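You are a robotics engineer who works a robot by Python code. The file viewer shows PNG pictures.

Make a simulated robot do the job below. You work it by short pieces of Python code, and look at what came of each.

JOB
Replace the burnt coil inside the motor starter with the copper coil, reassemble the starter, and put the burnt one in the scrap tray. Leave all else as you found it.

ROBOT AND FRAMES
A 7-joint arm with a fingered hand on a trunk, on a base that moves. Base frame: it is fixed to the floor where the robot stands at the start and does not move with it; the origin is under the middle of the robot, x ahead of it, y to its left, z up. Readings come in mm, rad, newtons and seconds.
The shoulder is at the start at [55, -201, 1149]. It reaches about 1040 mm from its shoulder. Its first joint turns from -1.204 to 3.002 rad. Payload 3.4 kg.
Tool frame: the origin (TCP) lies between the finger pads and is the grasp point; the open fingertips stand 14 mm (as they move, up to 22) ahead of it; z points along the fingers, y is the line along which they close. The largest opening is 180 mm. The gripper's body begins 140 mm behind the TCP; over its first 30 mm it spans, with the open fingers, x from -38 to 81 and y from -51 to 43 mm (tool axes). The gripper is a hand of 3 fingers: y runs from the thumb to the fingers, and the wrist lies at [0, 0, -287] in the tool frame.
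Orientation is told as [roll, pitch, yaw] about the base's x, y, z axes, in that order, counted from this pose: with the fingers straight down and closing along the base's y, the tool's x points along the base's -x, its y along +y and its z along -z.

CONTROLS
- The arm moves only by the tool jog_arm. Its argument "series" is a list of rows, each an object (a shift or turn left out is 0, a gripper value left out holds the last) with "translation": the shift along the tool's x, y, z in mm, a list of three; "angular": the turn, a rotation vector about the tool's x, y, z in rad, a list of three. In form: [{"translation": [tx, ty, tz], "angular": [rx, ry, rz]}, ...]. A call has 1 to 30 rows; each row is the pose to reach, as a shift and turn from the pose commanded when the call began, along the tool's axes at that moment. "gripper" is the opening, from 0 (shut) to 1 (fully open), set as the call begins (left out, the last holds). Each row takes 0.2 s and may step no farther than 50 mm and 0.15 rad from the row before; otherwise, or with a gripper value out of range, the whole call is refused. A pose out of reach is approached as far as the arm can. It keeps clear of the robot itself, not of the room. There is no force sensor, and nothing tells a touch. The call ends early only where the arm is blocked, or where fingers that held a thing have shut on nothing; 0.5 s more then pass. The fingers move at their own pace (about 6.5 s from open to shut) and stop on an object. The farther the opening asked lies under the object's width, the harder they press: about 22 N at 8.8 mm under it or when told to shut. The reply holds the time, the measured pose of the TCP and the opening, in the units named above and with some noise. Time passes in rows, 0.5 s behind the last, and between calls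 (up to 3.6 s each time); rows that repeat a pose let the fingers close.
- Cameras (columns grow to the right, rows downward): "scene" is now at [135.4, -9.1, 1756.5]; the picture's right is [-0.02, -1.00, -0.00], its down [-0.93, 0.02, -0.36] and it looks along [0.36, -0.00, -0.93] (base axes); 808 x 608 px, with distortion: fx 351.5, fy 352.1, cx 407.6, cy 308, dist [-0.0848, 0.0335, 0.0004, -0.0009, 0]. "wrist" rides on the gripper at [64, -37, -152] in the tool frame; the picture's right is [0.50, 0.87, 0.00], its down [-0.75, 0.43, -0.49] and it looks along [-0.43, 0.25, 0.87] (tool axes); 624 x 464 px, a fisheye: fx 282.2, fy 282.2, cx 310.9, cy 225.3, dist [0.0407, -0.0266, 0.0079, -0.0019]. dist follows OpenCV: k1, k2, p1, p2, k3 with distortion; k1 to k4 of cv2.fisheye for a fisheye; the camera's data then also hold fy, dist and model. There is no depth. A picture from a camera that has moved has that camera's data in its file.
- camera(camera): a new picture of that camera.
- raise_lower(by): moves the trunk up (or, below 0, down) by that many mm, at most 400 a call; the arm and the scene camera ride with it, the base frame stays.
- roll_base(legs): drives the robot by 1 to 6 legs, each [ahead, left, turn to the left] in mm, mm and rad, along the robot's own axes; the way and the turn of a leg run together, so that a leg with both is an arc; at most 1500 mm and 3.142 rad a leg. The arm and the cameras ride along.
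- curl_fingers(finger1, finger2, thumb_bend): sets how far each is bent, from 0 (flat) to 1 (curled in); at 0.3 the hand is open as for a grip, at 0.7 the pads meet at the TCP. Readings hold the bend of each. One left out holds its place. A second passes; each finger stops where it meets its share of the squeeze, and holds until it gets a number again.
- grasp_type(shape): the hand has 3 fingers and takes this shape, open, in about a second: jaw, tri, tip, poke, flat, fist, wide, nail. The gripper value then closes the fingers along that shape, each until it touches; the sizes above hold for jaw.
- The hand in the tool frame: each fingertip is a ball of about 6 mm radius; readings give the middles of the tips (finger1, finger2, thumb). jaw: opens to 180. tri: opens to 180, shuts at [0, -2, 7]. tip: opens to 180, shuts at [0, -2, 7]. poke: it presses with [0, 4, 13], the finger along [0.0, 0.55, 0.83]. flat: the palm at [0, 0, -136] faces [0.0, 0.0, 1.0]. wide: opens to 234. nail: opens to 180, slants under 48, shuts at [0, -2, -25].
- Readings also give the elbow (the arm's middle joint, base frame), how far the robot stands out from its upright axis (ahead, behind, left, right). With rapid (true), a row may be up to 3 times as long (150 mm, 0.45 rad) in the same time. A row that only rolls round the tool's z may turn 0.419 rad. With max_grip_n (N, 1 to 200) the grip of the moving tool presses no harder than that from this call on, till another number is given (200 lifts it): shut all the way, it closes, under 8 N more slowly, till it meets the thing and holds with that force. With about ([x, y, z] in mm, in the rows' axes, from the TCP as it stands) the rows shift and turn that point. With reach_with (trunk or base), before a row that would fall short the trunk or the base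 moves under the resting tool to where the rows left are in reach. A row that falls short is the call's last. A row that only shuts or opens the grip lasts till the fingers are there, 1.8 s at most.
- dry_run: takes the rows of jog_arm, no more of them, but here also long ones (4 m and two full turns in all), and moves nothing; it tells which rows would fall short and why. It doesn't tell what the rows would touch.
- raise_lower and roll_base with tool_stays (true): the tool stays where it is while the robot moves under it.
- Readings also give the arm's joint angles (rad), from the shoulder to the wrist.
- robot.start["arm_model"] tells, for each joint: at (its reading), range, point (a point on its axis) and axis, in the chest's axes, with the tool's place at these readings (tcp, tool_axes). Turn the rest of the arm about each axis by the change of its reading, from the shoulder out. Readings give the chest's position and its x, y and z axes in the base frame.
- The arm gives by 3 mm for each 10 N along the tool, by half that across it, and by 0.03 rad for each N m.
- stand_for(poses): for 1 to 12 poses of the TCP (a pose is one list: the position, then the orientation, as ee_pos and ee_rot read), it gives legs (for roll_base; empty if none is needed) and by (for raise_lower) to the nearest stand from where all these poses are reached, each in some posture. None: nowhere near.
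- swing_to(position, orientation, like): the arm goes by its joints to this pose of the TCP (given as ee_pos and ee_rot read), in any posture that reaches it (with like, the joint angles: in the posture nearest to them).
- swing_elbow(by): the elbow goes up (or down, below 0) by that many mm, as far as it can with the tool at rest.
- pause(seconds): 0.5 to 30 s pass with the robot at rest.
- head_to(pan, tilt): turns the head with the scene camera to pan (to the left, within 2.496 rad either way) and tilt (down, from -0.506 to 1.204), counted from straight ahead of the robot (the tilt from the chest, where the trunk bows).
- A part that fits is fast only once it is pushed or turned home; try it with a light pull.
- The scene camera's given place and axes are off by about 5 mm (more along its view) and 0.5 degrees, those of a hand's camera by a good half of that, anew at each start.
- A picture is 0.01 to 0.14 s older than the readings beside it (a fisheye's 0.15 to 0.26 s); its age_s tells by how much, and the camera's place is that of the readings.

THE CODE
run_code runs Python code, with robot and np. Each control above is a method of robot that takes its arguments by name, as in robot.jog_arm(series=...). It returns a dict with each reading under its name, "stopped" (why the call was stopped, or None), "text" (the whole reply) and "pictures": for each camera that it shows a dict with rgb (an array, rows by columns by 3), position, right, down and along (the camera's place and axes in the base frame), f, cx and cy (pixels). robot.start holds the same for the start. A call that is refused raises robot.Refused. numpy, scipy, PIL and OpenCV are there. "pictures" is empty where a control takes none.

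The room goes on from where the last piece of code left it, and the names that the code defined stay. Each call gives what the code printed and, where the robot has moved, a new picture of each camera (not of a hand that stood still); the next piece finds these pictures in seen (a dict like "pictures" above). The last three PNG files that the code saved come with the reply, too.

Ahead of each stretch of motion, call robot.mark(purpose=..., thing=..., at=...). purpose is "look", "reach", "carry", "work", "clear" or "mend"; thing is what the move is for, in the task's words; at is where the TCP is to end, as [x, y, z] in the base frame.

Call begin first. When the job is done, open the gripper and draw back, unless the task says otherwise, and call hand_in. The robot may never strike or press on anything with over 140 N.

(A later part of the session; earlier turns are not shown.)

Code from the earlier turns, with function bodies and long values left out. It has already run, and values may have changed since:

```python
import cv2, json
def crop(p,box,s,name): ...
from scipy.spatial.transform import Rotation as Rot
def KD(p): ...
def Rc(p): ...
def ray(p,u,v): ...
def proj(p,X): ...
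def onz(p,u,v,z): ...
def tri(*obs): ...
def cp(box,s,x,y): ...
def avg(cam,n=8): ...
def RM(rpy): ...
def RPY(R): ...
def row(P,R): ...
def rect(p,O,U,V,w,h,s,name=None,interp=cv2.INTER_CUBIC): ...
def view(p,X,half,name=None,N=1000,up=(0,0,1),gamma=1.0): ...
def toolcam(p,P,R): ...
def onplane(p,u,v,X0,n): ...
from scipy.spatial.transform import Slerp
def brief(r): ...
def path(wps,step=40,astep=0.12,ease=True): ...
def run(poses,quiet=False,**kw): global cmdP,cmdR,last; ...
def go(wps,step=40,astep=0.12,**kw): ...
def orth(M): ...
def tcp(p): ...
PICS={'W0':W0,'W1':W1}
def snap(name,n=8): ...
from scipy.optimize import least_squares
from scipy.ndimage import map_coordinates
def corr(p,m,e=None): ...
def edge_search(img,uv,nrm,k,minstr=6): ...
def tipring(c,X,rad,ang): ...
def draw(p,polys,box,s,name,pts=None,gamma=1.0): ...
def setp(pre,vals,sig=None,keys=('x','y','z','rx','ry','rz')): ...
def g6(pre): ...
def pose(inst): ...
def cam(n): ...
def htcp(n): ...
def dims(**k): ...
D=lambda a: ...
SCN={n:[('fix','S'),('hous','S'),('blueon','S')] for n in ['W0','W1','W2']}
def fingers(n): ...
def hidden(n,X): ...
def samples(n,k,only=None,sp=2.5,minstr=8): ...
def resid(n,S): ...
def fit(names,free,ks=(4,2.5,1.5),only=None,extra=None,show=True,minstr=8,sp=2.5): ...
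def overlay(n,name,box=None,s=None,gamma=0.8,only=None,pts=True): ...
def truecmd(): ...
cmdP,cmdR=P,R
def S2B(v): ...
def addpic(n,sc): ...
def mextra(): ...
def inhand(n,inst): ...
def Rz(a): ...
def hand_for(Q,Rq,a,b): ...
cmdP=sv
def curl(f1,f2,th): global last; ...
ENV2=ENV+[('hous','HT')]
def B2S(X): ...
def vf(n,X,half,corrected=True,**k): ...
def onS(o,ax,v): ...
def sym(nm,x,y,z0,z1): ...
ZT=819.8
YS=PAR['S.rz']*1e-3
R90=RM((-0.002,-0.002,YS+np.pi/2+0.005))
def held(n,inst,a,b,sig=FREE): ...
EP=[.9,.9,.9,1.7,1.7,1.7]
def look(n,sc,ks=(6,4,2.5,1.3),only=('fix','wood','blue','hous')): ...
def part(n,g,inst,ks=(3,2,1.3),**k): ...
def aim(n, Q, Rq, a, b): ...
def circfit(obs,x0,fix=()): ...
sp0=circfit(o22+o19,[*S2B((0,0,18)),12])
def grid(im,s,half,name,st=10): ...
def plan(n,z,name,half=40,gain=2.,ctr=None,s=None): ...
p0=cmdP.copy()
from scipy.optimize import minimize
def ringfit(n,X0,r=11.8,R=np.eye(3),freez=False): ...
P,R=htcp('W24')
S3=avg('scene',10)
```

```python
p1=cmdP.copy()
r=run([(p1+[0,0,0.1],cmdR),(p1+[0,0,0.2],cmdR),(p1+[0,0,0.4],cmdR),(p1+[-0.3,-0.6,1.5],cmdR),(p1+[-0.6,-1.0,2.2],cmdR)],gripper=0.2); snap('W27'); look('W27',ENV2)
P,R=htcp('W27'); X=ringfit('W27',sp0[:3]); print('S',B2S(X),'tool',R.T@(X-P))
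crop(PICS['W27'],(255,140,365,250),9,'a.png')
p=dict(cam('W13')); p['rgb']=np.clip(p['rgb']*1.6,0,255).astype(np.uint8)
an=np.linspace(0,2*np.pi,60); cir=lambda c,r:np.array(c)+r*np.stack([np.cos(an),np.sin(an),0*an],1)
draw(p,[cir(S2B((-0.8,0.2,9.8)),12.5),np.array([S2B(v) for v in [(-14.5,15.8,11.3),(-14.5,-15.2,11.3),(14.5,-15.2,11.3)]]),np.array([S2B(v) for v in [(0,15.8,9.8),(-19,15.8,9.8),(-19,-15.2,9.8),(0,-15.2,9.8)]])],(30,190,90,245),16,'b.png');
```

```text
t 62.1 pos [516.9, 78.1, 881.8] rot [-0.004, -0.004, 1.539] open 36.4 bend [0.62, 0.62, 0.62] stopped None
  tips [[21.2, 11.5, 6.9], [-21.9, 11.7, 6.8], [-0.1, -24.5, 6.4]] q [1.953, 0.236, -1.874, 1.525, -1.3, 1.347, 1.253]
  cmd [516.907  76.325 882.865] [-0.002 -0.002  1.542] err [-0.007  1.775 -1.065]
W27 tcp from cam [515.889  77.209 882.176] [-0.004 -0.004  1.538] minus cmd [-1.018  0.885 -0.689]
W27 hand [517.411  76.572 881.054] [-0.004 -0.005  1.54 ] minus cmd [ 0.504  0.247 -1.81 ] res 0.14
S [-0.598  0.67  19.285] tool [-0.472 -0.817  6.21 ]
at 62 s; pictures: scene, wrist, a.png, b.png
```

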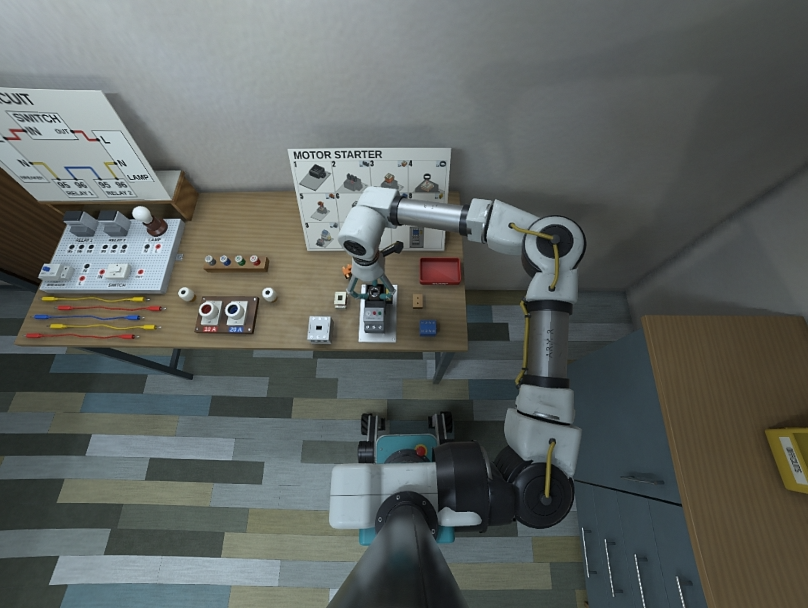

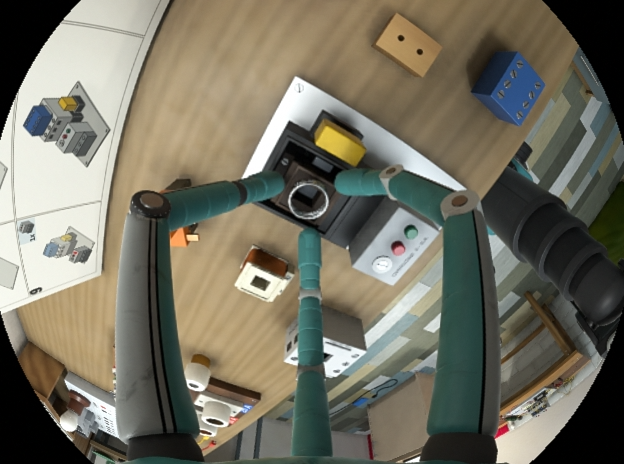

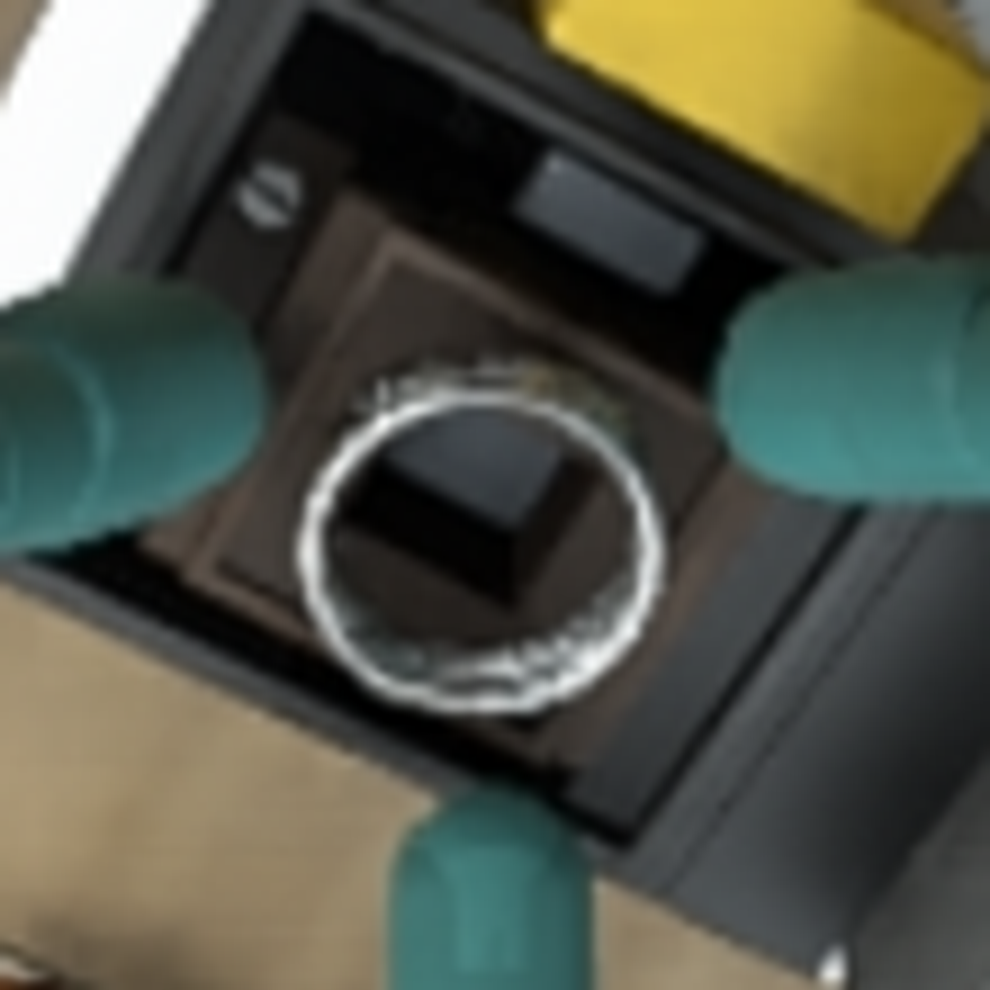

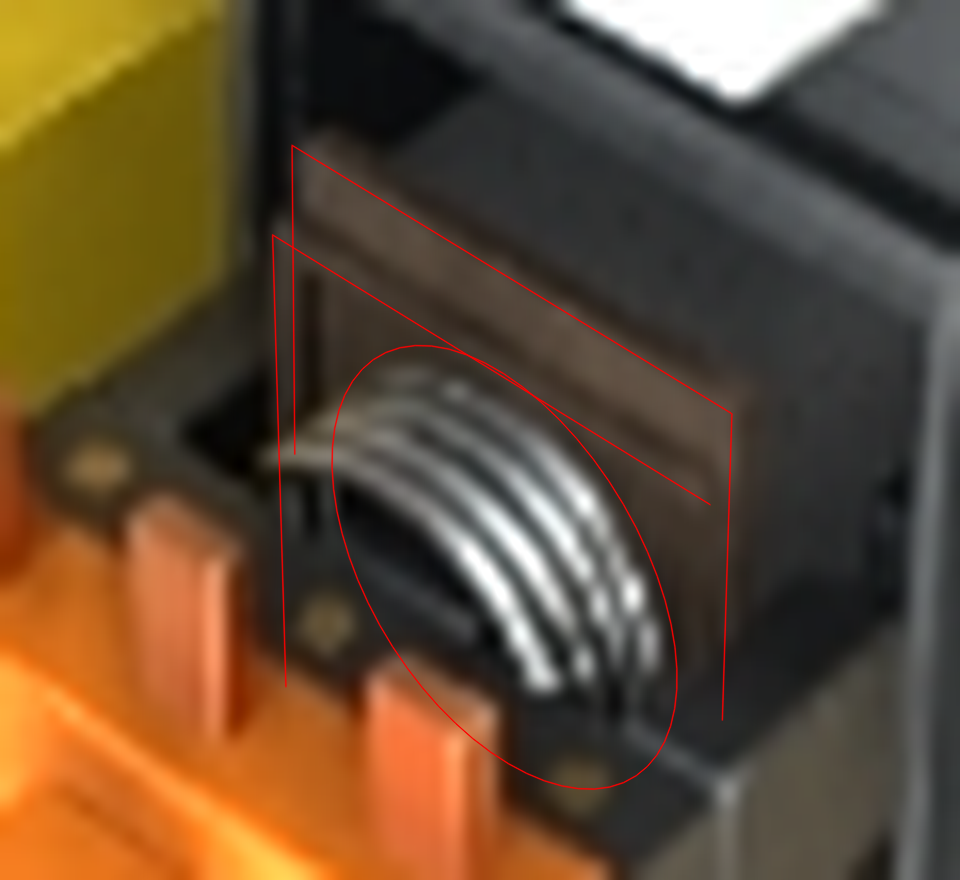

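```python
p=cmdP+[0.6,0.2,0]
r=run([(p,cmdR)]*6,gripper=0.0,max_grip_n=4); snap('W28'); look('W28',ENV2)
P,R=htcp('W28'); X=ringfit('W28',sp0[:3]); t=R.T@(X-P); print('S',B2S(X),'tool',t,[np.linalg.norm(np.array(q[:2])-t[:2]).round(1) for q in r['fingertips']])
crop(PICS['W28'],(255,140,365,250),9,'a.png')
```

```text
t 64.1 pos [517.0, 77.6, 882.3] rot [-0.004, -0.004, 1.539] open 20.9 bend [0.65, 0.65, 0.66] stopped None
  tips [[14.7, 8.7, 6.4], [-14.6, 9.3, 6.9], [-0.5, -16.9, 7.1]] q [1.953, 0.236, -1.874, 1.524, -1.299, 1.349, 1.251]
  cmd [517.507  76.525 882.865] [-0.002 -0.002  1.542] err [-0.507  1.075 -0.565]
W28 tcp from cam [516.41   76.708 882.418] [-0.003 -0.004  1.541] minus cmd [-1.097  0.184 -0.447]
W28 hand [517.556  76.807 882.093] [-0.003 -0.005  1.54 ] minus cmd [ 0.049  0.282 -0.772] res 0.14
S [-2.201  1.497 19.285] tool [-1.061  0.918  7.246] [np.float64(17.6), np.float64(15.9), np.float64(17.8)]
at 64 s; pictures: scene, wrist, a.png
```

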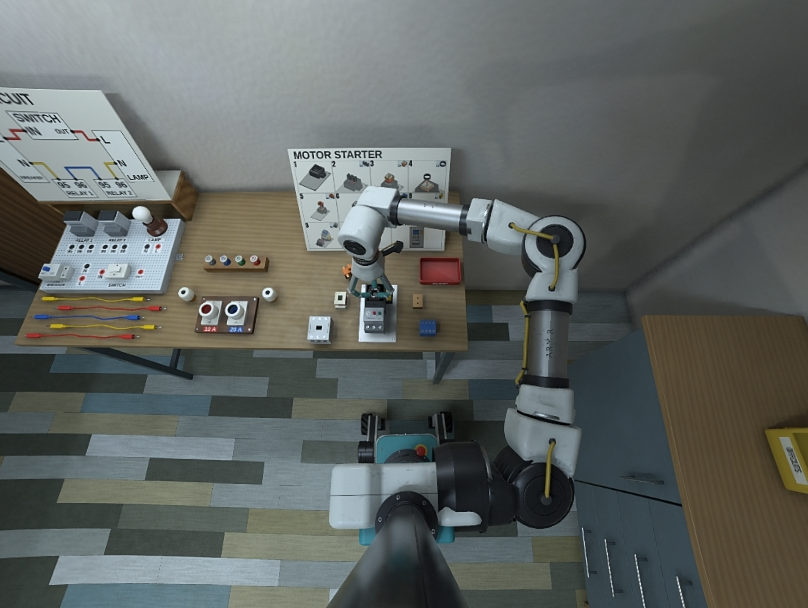

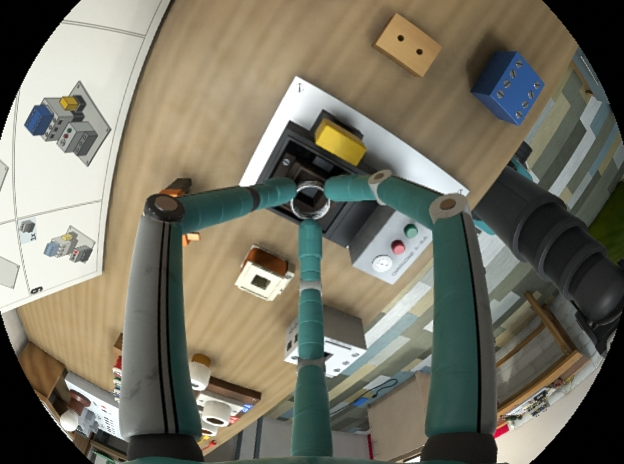

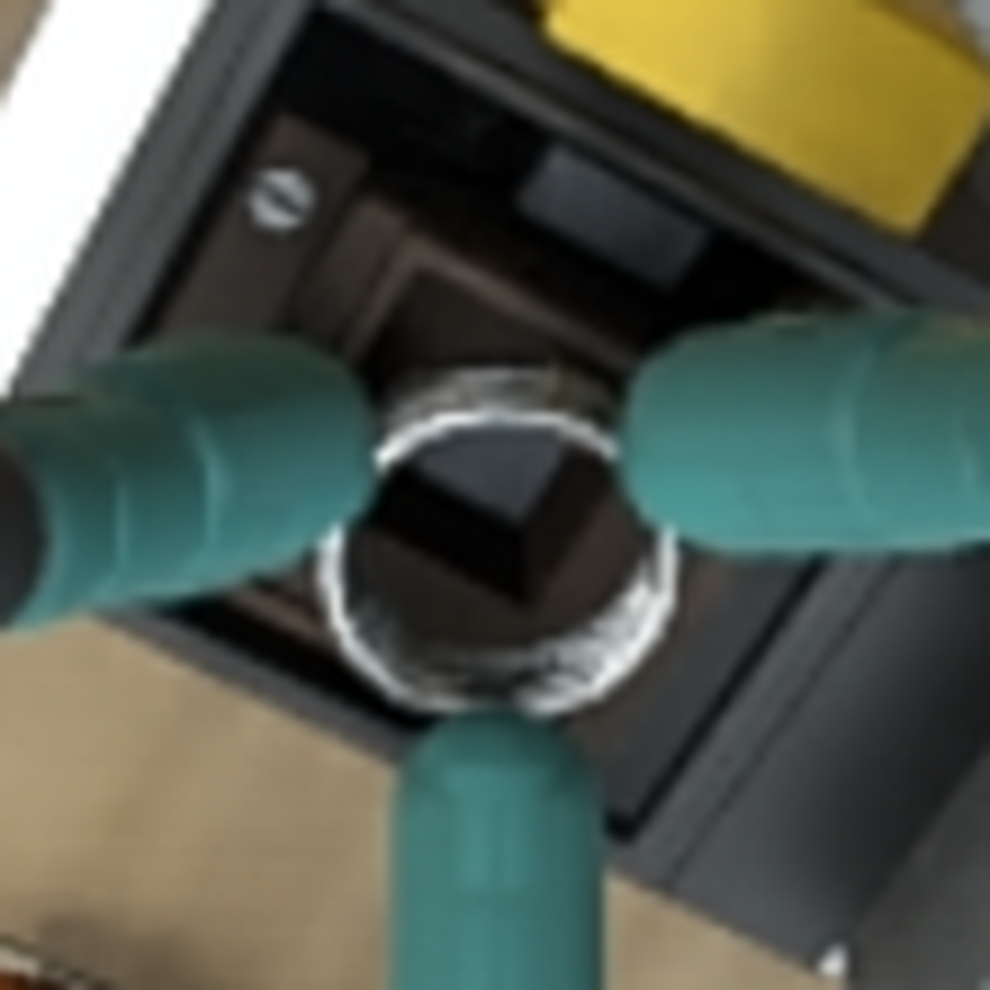

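```python
p0=cmdP.copy()
robot.mark(purpose='carry',thing='spring, set aside on the table',at=[605,45,836])
r=run([(p0+[0,0,z],cmdR) for z in (2,6,12,19)]); snap('W29'); look('W29',ENV2)
P,R=htcp('W29'); X=ringfit('W29',P+R@t); t=R.T@(X-P); print('tool',t)
crop(PICS['W29'],(255,140,365,250),9,'a.png')
```

```text
t 65.4 pos [517.0, 77.7, 902.3] rot [-0.004, -0.006, 1.539] open 19.1 bend [0.66, 0.66, 0.66] stopped None
  tips [[13.0, 8.0, 7.2], [-13.6, 8.5, 7.5], [-0.1, -14.1, 7.6]] q [1.976, 0.239, -1.855, 1.52, -1.279, 1.375, 1.244]
  cmd [517.507  76.525 901.865] [-0.002 -0.002  1.542] err [-0.507  1.175  0.435]
W29 tcp from cam [517.076  76.933 902.291] [-0.003 -0.003  1.538] minus cmd [-0.431  0.409  0.426]
W29 hand [517.87   76.96  899.782] [-0.004 -0.005  1.54 ] minus cmd [ 0.363  0.435 -2.082] res 0.16
tool [-4.453  2.339  7.259]
at 65 s; pictures: scene, wrist, a.png
```

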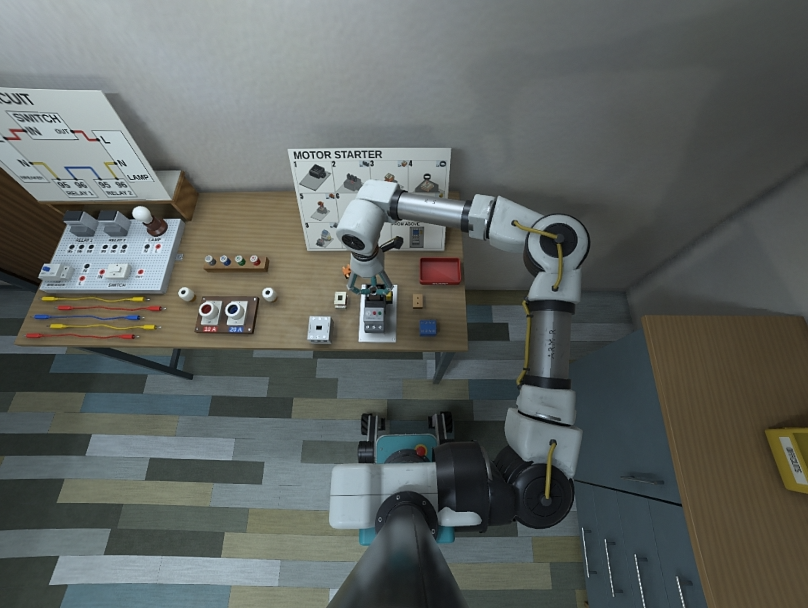

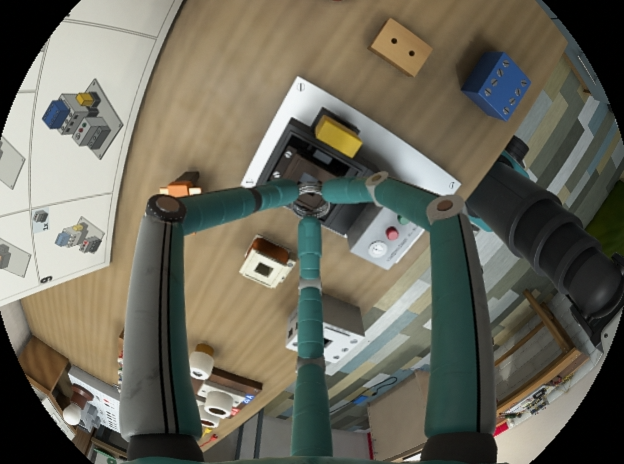

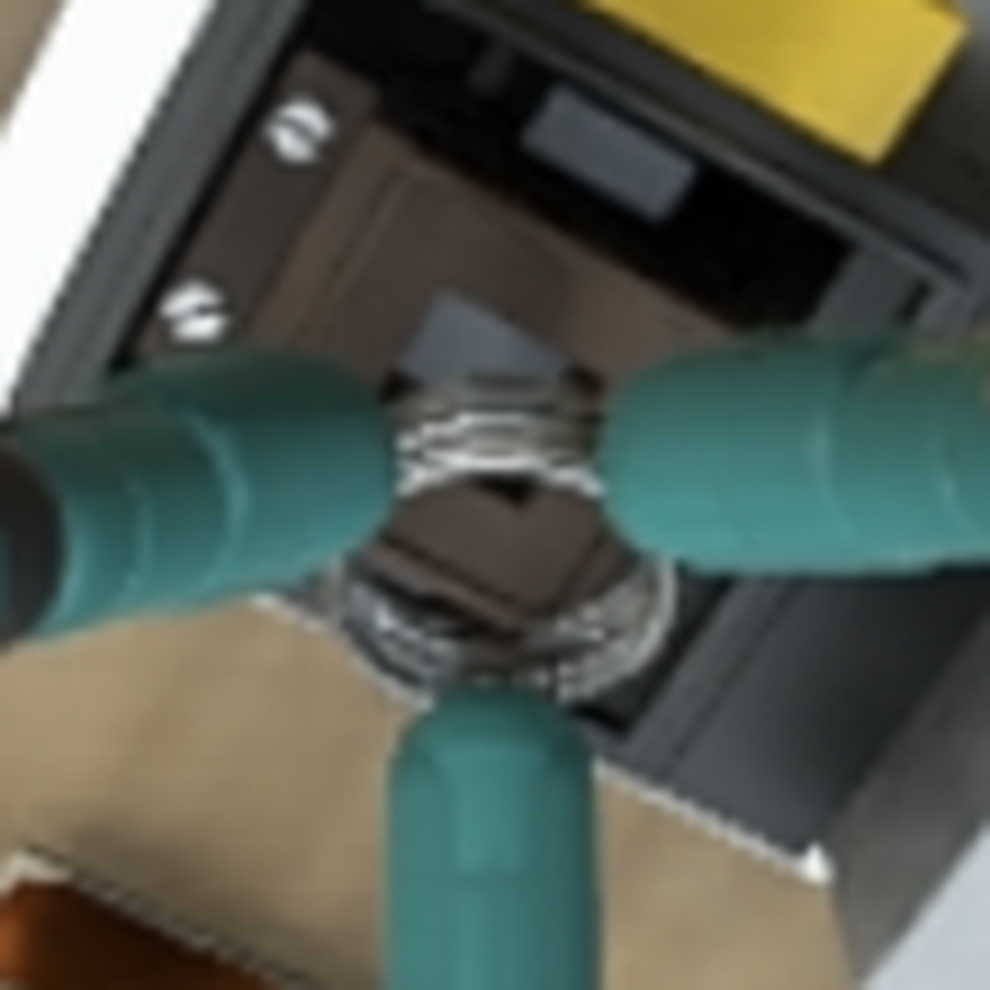

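```python
snap('W29b'); SCN['W29b']=SCN['W29']; setp('W29b',g6('W29'),EP)
crop(PICS['W29b'],(280,165,345,230),15,'a.png')
print(np.abs(PICS['W29b']['rgb'].astype(float)-PICS['W29']['rgb'])[170:230,280:340].mean())
```

```text
W29b tcp from cam [517.076  76.933 902.291] [-0.003 -0.003  1.538] minus cmd [-0.431  0.409  0.426]
1.7918518518518518
at 65 s; pictures: a.png
```

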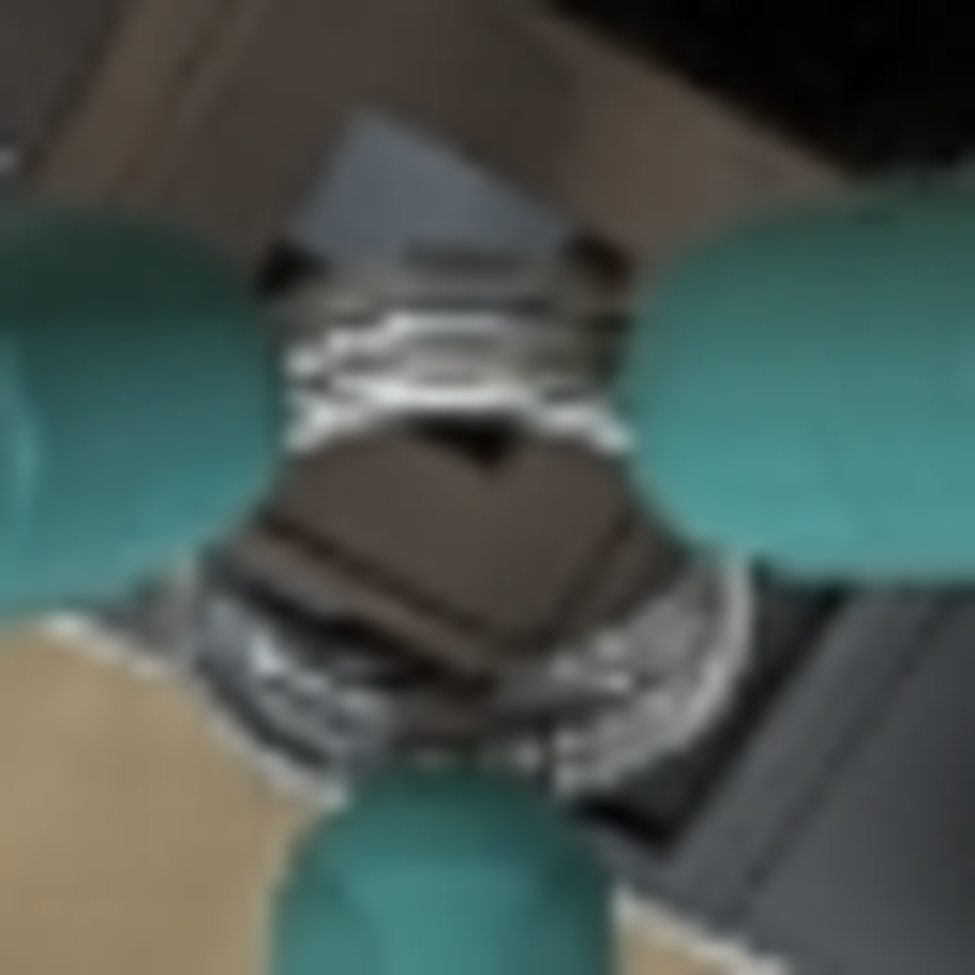

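```python
p1=cmdP.copy()
r=run([(p1+[1.5,-2,-4],cmdR),(p1+[3,-3.5,-7],cmdR)]); snap('W30'); look('W30',ENV2)
crop(PICS['W30'],(280,165,345,230),15,'a.png')
```

```text
t 66.4 pos [521.2, 73.1, 894.3] rot [-0.004, -0.004, 1.539] open 19.1 bend [0.66, 0.66, 0.66] stopped None
  tips [[13.0, 8.0, 7.2], [-13.6, 8.5, 7.5], [-0.1, -14.1, 7.6]] q [1.965, 0.246, -1.862, 1.518, -1.288, 1.368, 1.237]
  cmd [520.507  73.025 894.865] [-0.002 -0.002  1.542] err [ 0.693  0.075 -0.565]
W30 tcp from cam [519.789  74.479 895.354] [-0.002 -0.004  1.54 ] minus cmd [-0.718  1.455  0.489]
W30 hand [521.014  72.819 894.467] [-0.002 -0.005  1.54 ] minus cmd [ 0.507 -0.205 -0.397] res 0.15
at 66 s; pictures: scene, wrist, a.png
```

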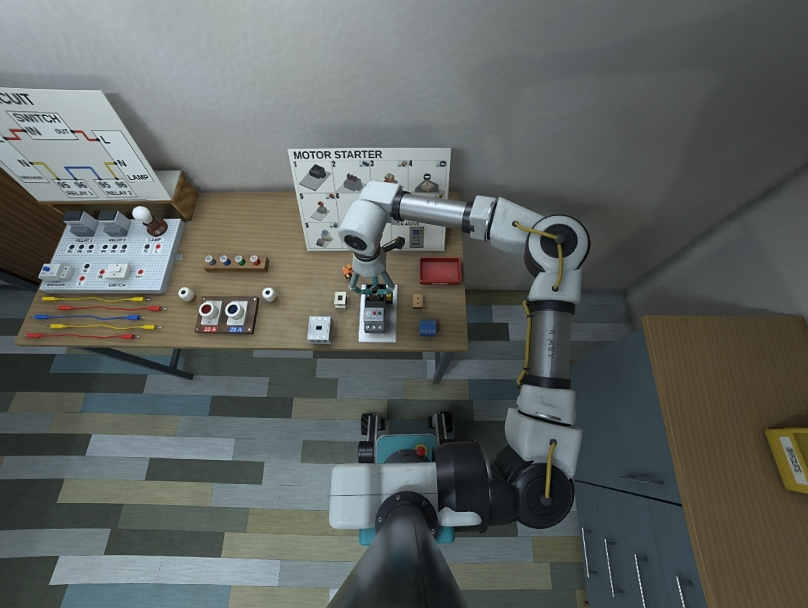

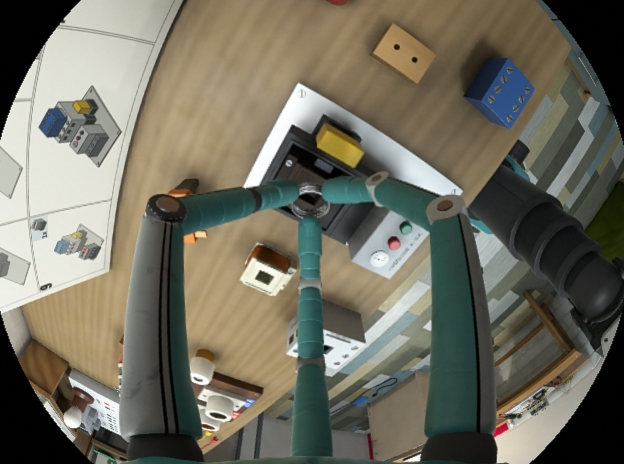

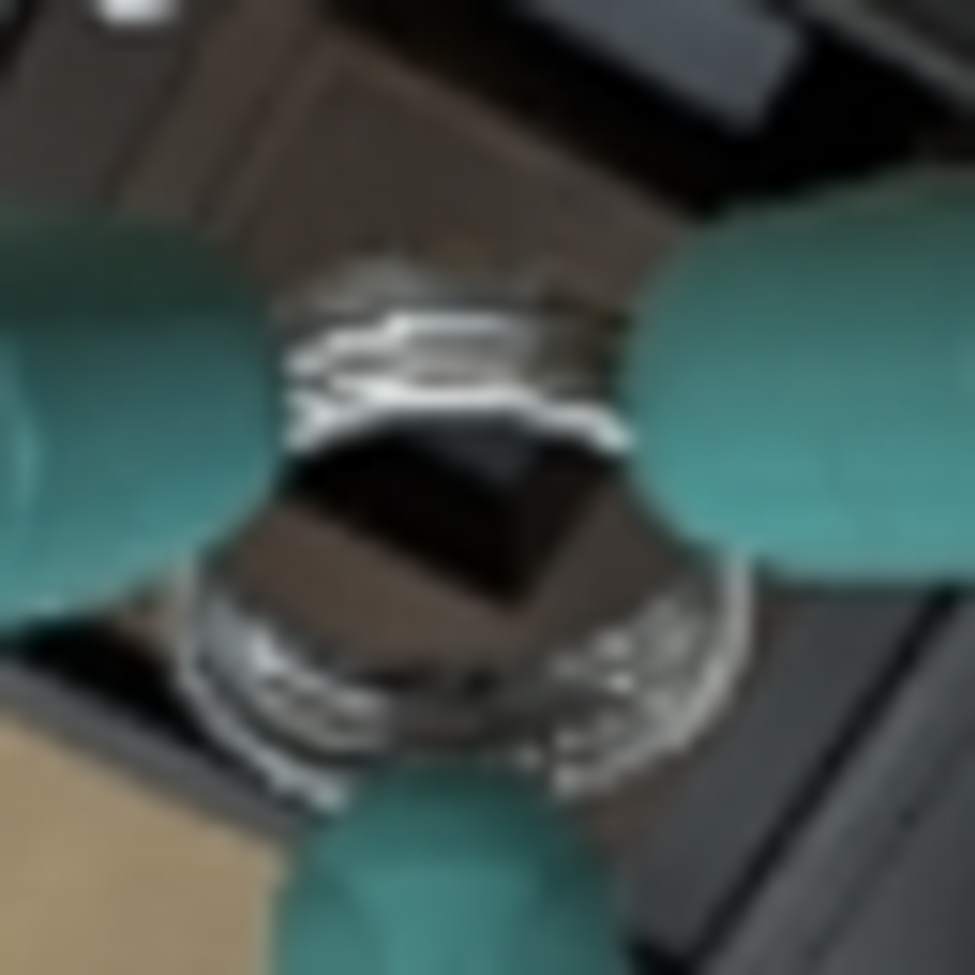

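```python
c=cam('W30'); P,R=htcp('W30')
uv=[cp((280,165),15,*q) for q in [(295,440),(370,402),(450,395),(540,408),(625,440),(740,570),(742,640),(690,735),(575,790),(320,800),(215,720),(178,630),(190,560)]]
def fun(x):
    C=P+R@x[:3]; n=R@Rot.from_rotvec([x[3],x[4],0]).apply([0,0,1.])
    return [np.linalg.norm(onplane(c,*q,C,n)-C)-11.7 for q in uv]+[(x[2]-10.5)*0.2]
s=least_squares(fun,[-3,2,10,0.2,0.3]); print(s.x,np.abs(s.fun).max())
Rr=Rot.from_rotvec([s.x[3],s.x[4],0]).as_matrix()
ringpts=np.array([s.x[:3]+Rr@[12.2*np.cos(a_),12.2*np.sin(a_),8.7] for a_ in an])
Rp=R90@Rot.from_rotvec(-0.6*np.array([s.x[3],s.x[4],0])).as_matrix(); w=ringpts@Rp.T
Pp=np.array([600,40,ZT])-np.r_[w.mean(0)[:2],w[:,2].min()]; print(Pp,RPY(Rp),'tips z',[(Pp+Rp@np.array(q))[2].round(1) for q in r['fingertips']])
print('now lowest',B2S(P)[2]+(ringpts@R.T)[:,2].min())
for nm,v in [('thumb knuckle',(0,-80,-70)),('cam',(81,-51,-152)),('wrist',(0,0,-287))]: print(nm,Pp+Rp@np.array(v))
print(robot.dry_run(series=[row(Pp+[0,0,50],Rp),row(Pp,Rp)])['text'])
```

```text
[-3.487  2.562  8.806  0.145  0.217] 0.5554732004010816
[602.651  36.26  837.739] [ 0.085 -0.132  1.536] tips z [np.float64(829.6), np.float64(832.8), np.float64(829.1)]
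now lowest 18.582190335523666
thumb knuckle [687.995  25.015 900.109]
cam [662.953 -65.556 972.881]
wrist [ 625.823   -2.234 1121.2  ]
every row is in reach
fingertips at the last pose, as now bent (base frame): [[594.0, 24.0, 830.0], [595.0, 51.0, 833.0], [616.0, 37.0, 830.0]]
at 66 s; pictures: scene, wrist
```

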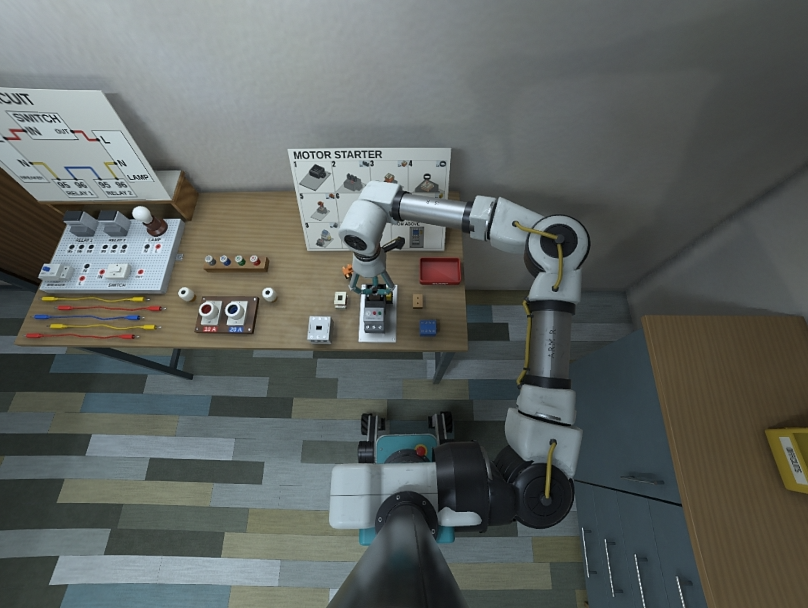

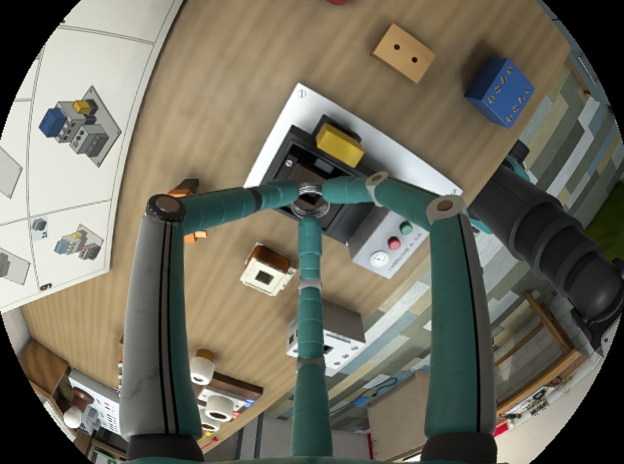

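```python
robot.mark(purpose='carry',thing='spring, set aside on the table',at=Pp.round().tolist())
Rm=Slerp([0,1],Rot.from_matrix([cmdR,Rp]))(0.6).as_matrix()
ps=[(cmdP+[2,-0.4,0],cmdR)]+path([((560,62,895),None),((590,48,882),Rm),(Pp+[0,1,25],Rp),(Pp+[0,0,9],None)],step=13)+[(Pp+[0,0,z],Rp) for z in (5,2.5,1)]
r=run(ps); snap('W31'); look('W31',ENV2)
P,R=htcp('W31'); print('lowest over table',P[2]+(ringpts@R.T)[:,2].min()-ZT)
crop(PICS['W31'],(280,165,345,230),15,'a.png')
```

```text
t 69.6 pos [603.5, 35.3, 839.6] rot [0.081, -0.136, 1.536] open 18.6 bend [0.66, 0.66, 0.66] stopped None
  tips [[14.5, 6.5, 7.8], [-13.8, 9.1, 6.7], [-0.1, -14.1, 7.6]] q [1.808, 0.323, -1.868, 1.255, -1.232, 1.307, 0.89]
  cmd [602.651  36.26  838.739] [ 0.085 -0.132  1.536] err [ 0.849 -0.96   0.861]
W31 tcp from cam [604.324  36.666 840.006] [ 0.082 -0.134  1.535] minus cmd [1.672 0.406 1.267]
W31 hand [603.743  36.663 839.02 ] [ 0.081 -0.135  1.535] minus cmd [1.091 0.403 0.281] res 0.23
lowest over table 1.2753458972222234
at 70 s; pictures: scene, wrist, a.png
```

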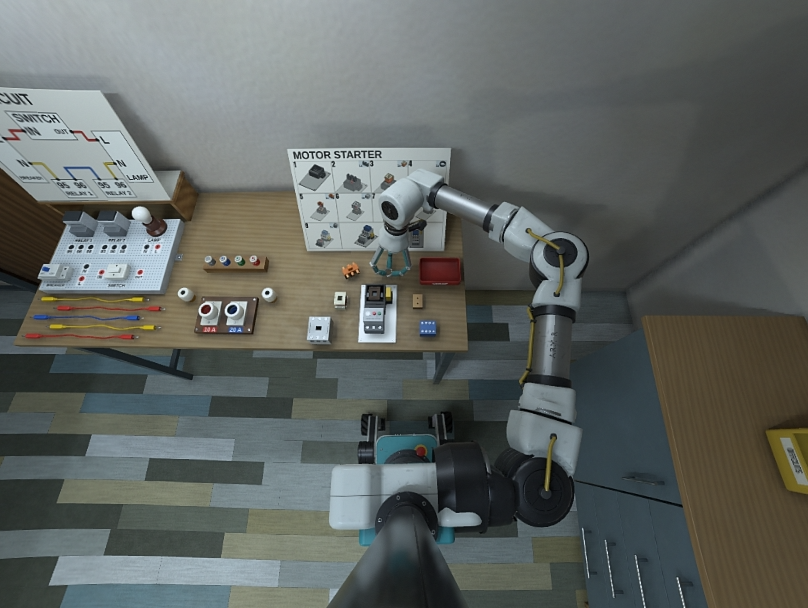

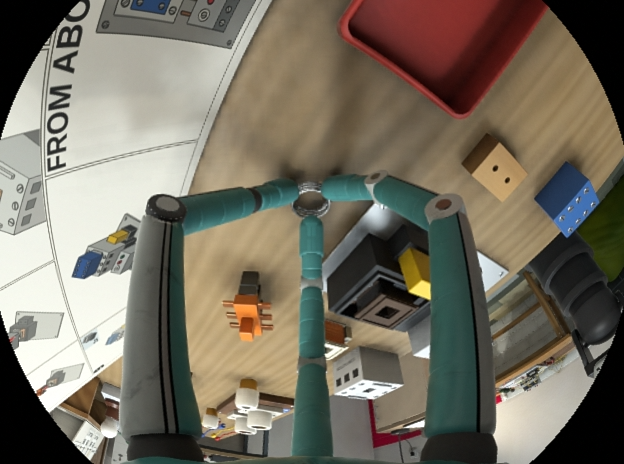

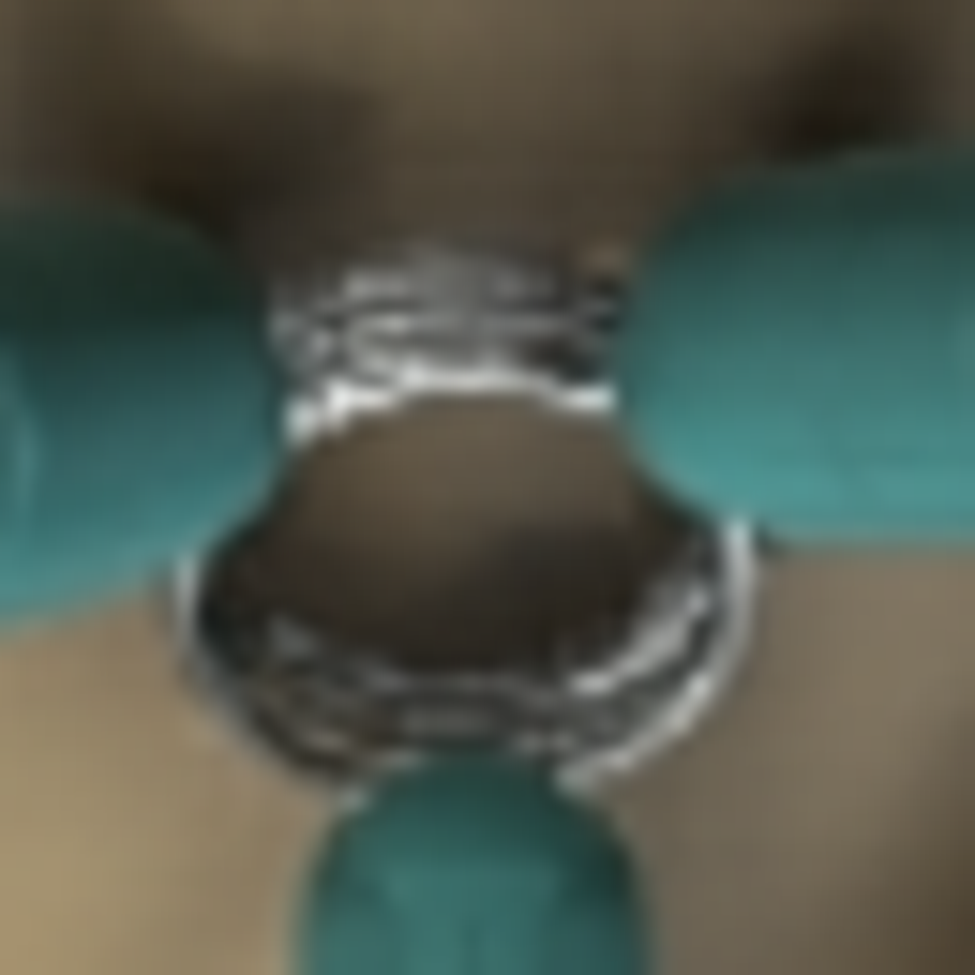

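```python
p0=cmdP.copy()
robot.mark(purpose='clear',thing='spring',at=(p0+[0,0,30]).round().tolist())
r=run([(p0+[0,0,z],cmdR) for z in (-0.6,-0.9,-0.8,-0.6,0,4,14,30)],gripper=0.24,max_grip_n=8); snap('W32')
gk=S2B((-18.9,0.4,17.6))
robot.mark(purpose='reach',thing='burnt coil',at=gk.round().tolist())
R90=RM((0.001,0.003,YS+np.pi/2+0.002))
ps=path([((590,48,898),None),(gk+[15,-5,34],R90),(gk+[0,0,18],None)],step=24)+[(gk+[0,0,z],R90) for z in (13,10)]
r=run(ps,gripper=0.5); snap('W33')
for n in ['W32','W33']: look(n,ENV2)
spT=ringfit('W32',np.array([601,40,ZT+9.3])); print(spT)
crop(PICS['W32'],(255,130,365,240),9,'a.png'); plan('W33',9.7,'b.png',gain=2.)
```

```text
t 72.7 pos [602.8, 36.6, 869.6] rot [0.082, -0.132, 1.533] open 44.2 bend [0.6, 0.6, 0.6] stopped None
  tips [[25.1, 14.3, 6.8], [-23.7, 13.9, 6.6], [0.0, -27.6, 7.3]] q [1.845, 0.328, -1.848, 1.262, -1.213, 1.349, 0.897]
  cmd [602.651  36.26  868.739] [ 0.085 -0.132  1.536] err [0.149 0.34  0.861]
W32 tcp from cam [602.145  37.421 867.649] [ 0.081 -0.132  1.536] minus cmd [-0.506  1.161 -1.09 ]
t 74.8 pos [499.5, 78.4, 884.1] rot [0.0, 0.003, 1.537] open 89.2 bend [0.5, 0.5, 0.5] stopped None
  tips [[44.4, 26.3, 6.9], [-44.1, 25.9, 6.7], [-0.6, -51.3, 6.8]] q [1.974, 0.236, -1.883, 1.574, -1.288, 1.337, 1.295]
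  cmd [499.964  77.405 883.165] [0.001 0.003 1.539] err [-0.464  0.995  0.935]
W33 tcp from cam [499.525  78.287 884.189] [-0.     0.003  1.538] minus cmd [-0.439  0.882  1.024]
W32 hand [602.983  35.913 866.864] [ 0.081 -0.134  1.536] minus cmd [ 0.331 -0.347 -1.875] res 0.25
W33 hand [500.115  77.66  883.935] [0.    0.001 1.539] minus cmd [0.151 0.255 0.771] res 0.15
[599.578  36.156 829.1  ]
at 75 s; pictures: scene, wrist, a.png, b.png
```

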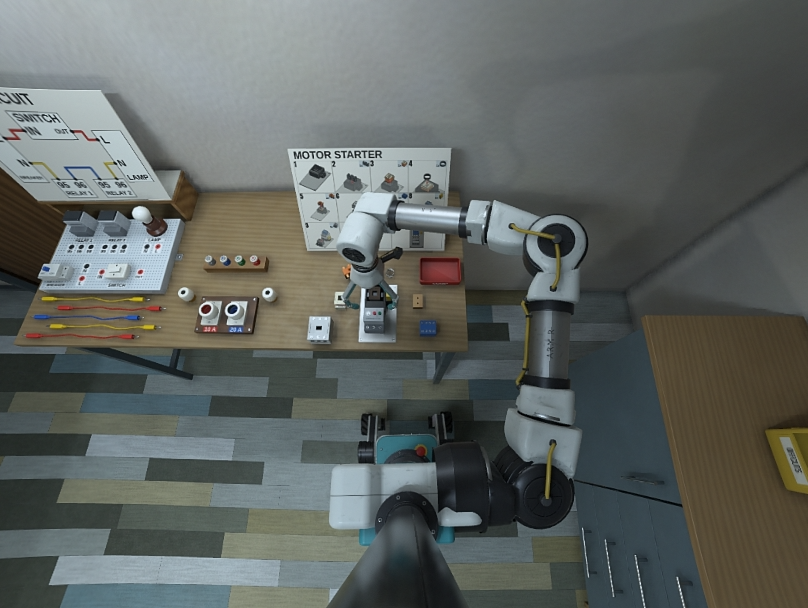

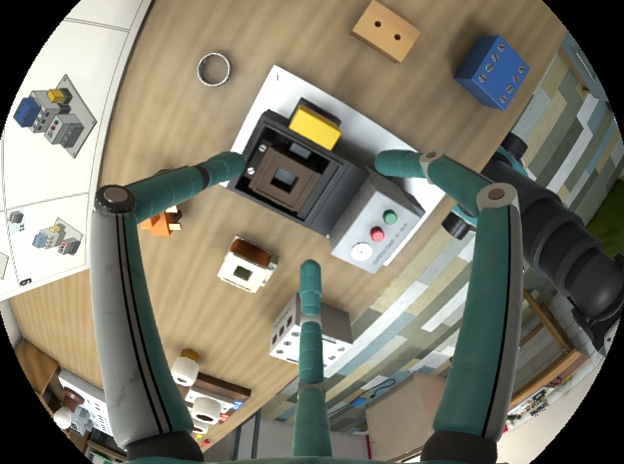

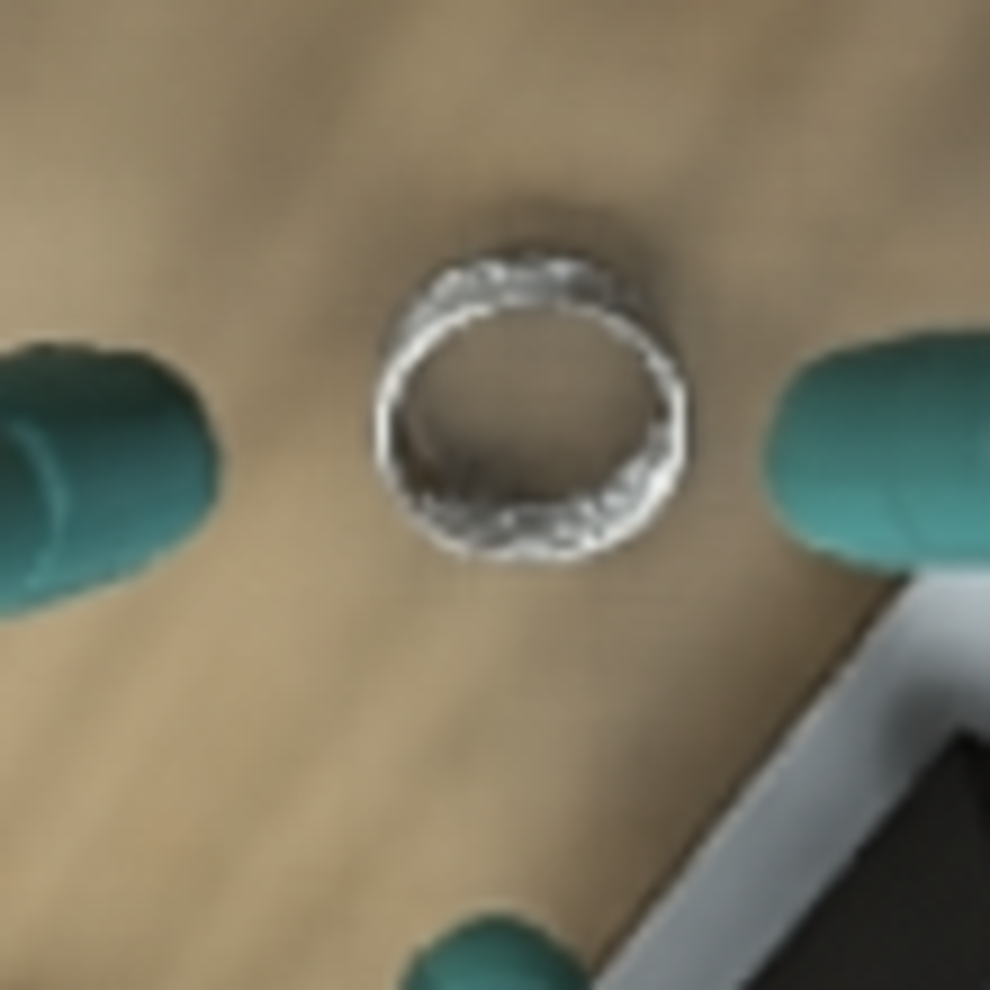

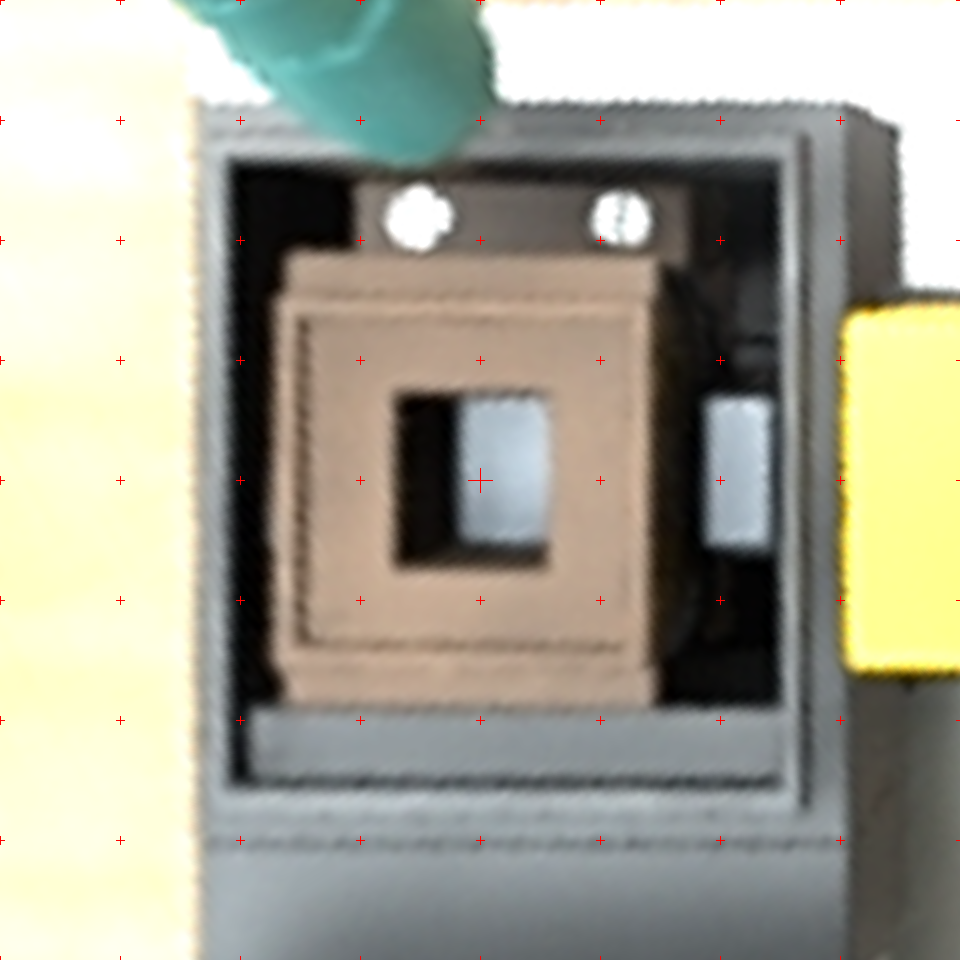

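```python
setp('K33',[*S2B((-0.1,0.7,-17)),0,0,-34],[2,2,2,3,3,50]); part('W33','coil','K33'); print(B2S(g6('K33')[:3]))
r=run([(gk+[0,0.2,z],R90) for z in (5,2,0.5,0.2)]); snap('W34'); look('W34',ENV2)
P,R=htcp('W34'); print(B2S(P),[B2S(P+R@np.array(q)) for q in r['fingertips']])
```

```text
{'W33': (156, 0.4)}
K33 x=518.78(0.13) y=78.54(0.25) z=835.94(0.68) rx=0.34(2.98) ry=-0.36(2.99) rz=-46.15(7.50)
in hand W33 K33 [ -1.533 -18.641  47.984] [ 0.002 -0.001 -1.585]
[ -0.132   2.181 -19.62 ]
t 75.8 pos [499.4, 78.4, 874.6] rot [0.0, 0.003, 1.537] open 89.2 bend [0.5, 0.5, 0.5] stopped None
  tips [[44.4, 26.3, 6.9], [-44.1, 25.9, 6.7], [-0.6, -51.3, 6.8]] q [1.96, 0.232, -1.892, 1.574, -1.3, 1.325, 1.297]
  cmd [499.964  77.605 873.365] [0.001 0.003 1.539] err [-0.564  0.795  1.235]
W34 tcp from cam [498.756  77.802 873.405] [0.001 0.001 1.538] minus cmd [-1.209  0.197  0.04 ]
W34 hand [500.176  77.656 873.704] [ 0.001 -0.     1.539] minus cmd [0.212 0.051 0.339] res 0.17
[-18.697   0.658  18.139] [array([-44.895, -43.804,  11.252]), array([-44.711,  44.697,  11.479]), array([32.595,  1.386, 11.289])]
at 76 s; pictures: scene, wrist
```

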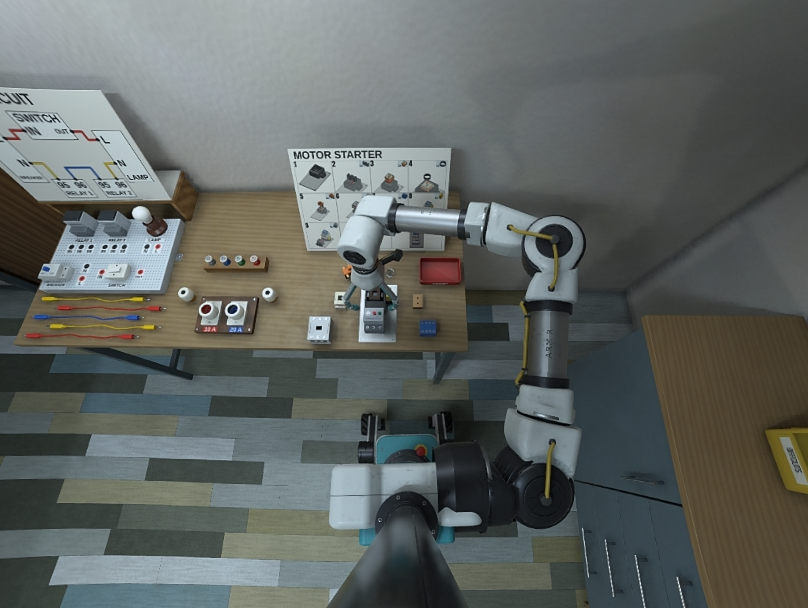

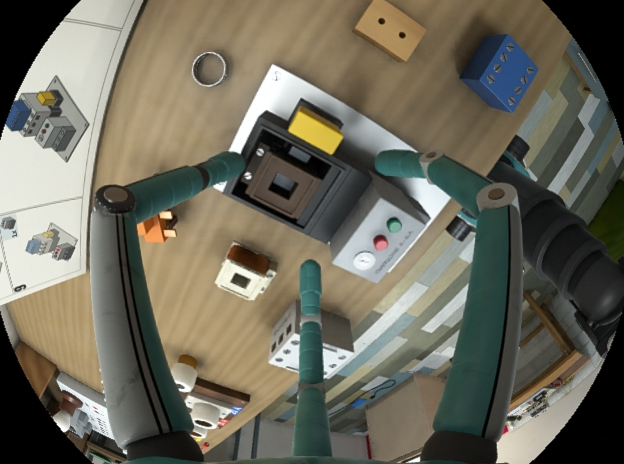

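```python
r=curl(0.71,0.71,0.58); snap('W35'); look('W35',ENV2)
P,R=htcp('W35'); print([B2S(P+R@np.array(q)) for q in r['fingertips']])
p=dict(PICS['W35']); p['rgb']=np.clip(p['rgb']*1.7,0,255).astype(np.uint8); crop(p,(215,110,375,260),7,'a.png')
for n in ['W2','W8']:
    print(n,[onz(cam(n),*q,ZT+22).round() for q in {'W2':[(97,96),(186,133),(165,186),(83,152)],'W8':[(71,99),(160,132),(140,186),(63,158)]}[n]])
```

```text
t 77.3 pos [501.0, 78.9, 873.7] rot [0.0, 0.003, 1.537] open 43.9 bend [0.6, 0.61, 0.56] stopped None
  tips [[25.3, 14.5, 8.0], [-23.2, 13.9, 7.7], [0.4, -39.3, 7.0]] q [1.96, 0.232, -1.892, 1.574, -1.302, 1.325, 1.299]
W35 tcp from cam [499.467  77.813 873.461] [-0.     0.001  1.537] minus cmd [-0.497  0.208  0.096]
W35 hand [500.878  77.711 873.087] [-0.    -0.001  1.539] minus cmd [ 0.914  0.106 -0.278] res 0.17
[array([-32.429, -24.597,   9.505]), array([-31.954,  23.905,   9.827]), array([21.306,  0.442, 10.539])]
W2 [array([ 558., -167.,  842.]), array([553., -47., 842.]), array([620., -50., 842.]), array([ 630., -171.,  842.])]
W8 [array([ 558., -171.,  842.]), array([553., -46., 842.]), array([619., -53., 842.]), array([ 631., -171.,  842.])]
at 77 s; pictures: scene, wrist, a.png
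```

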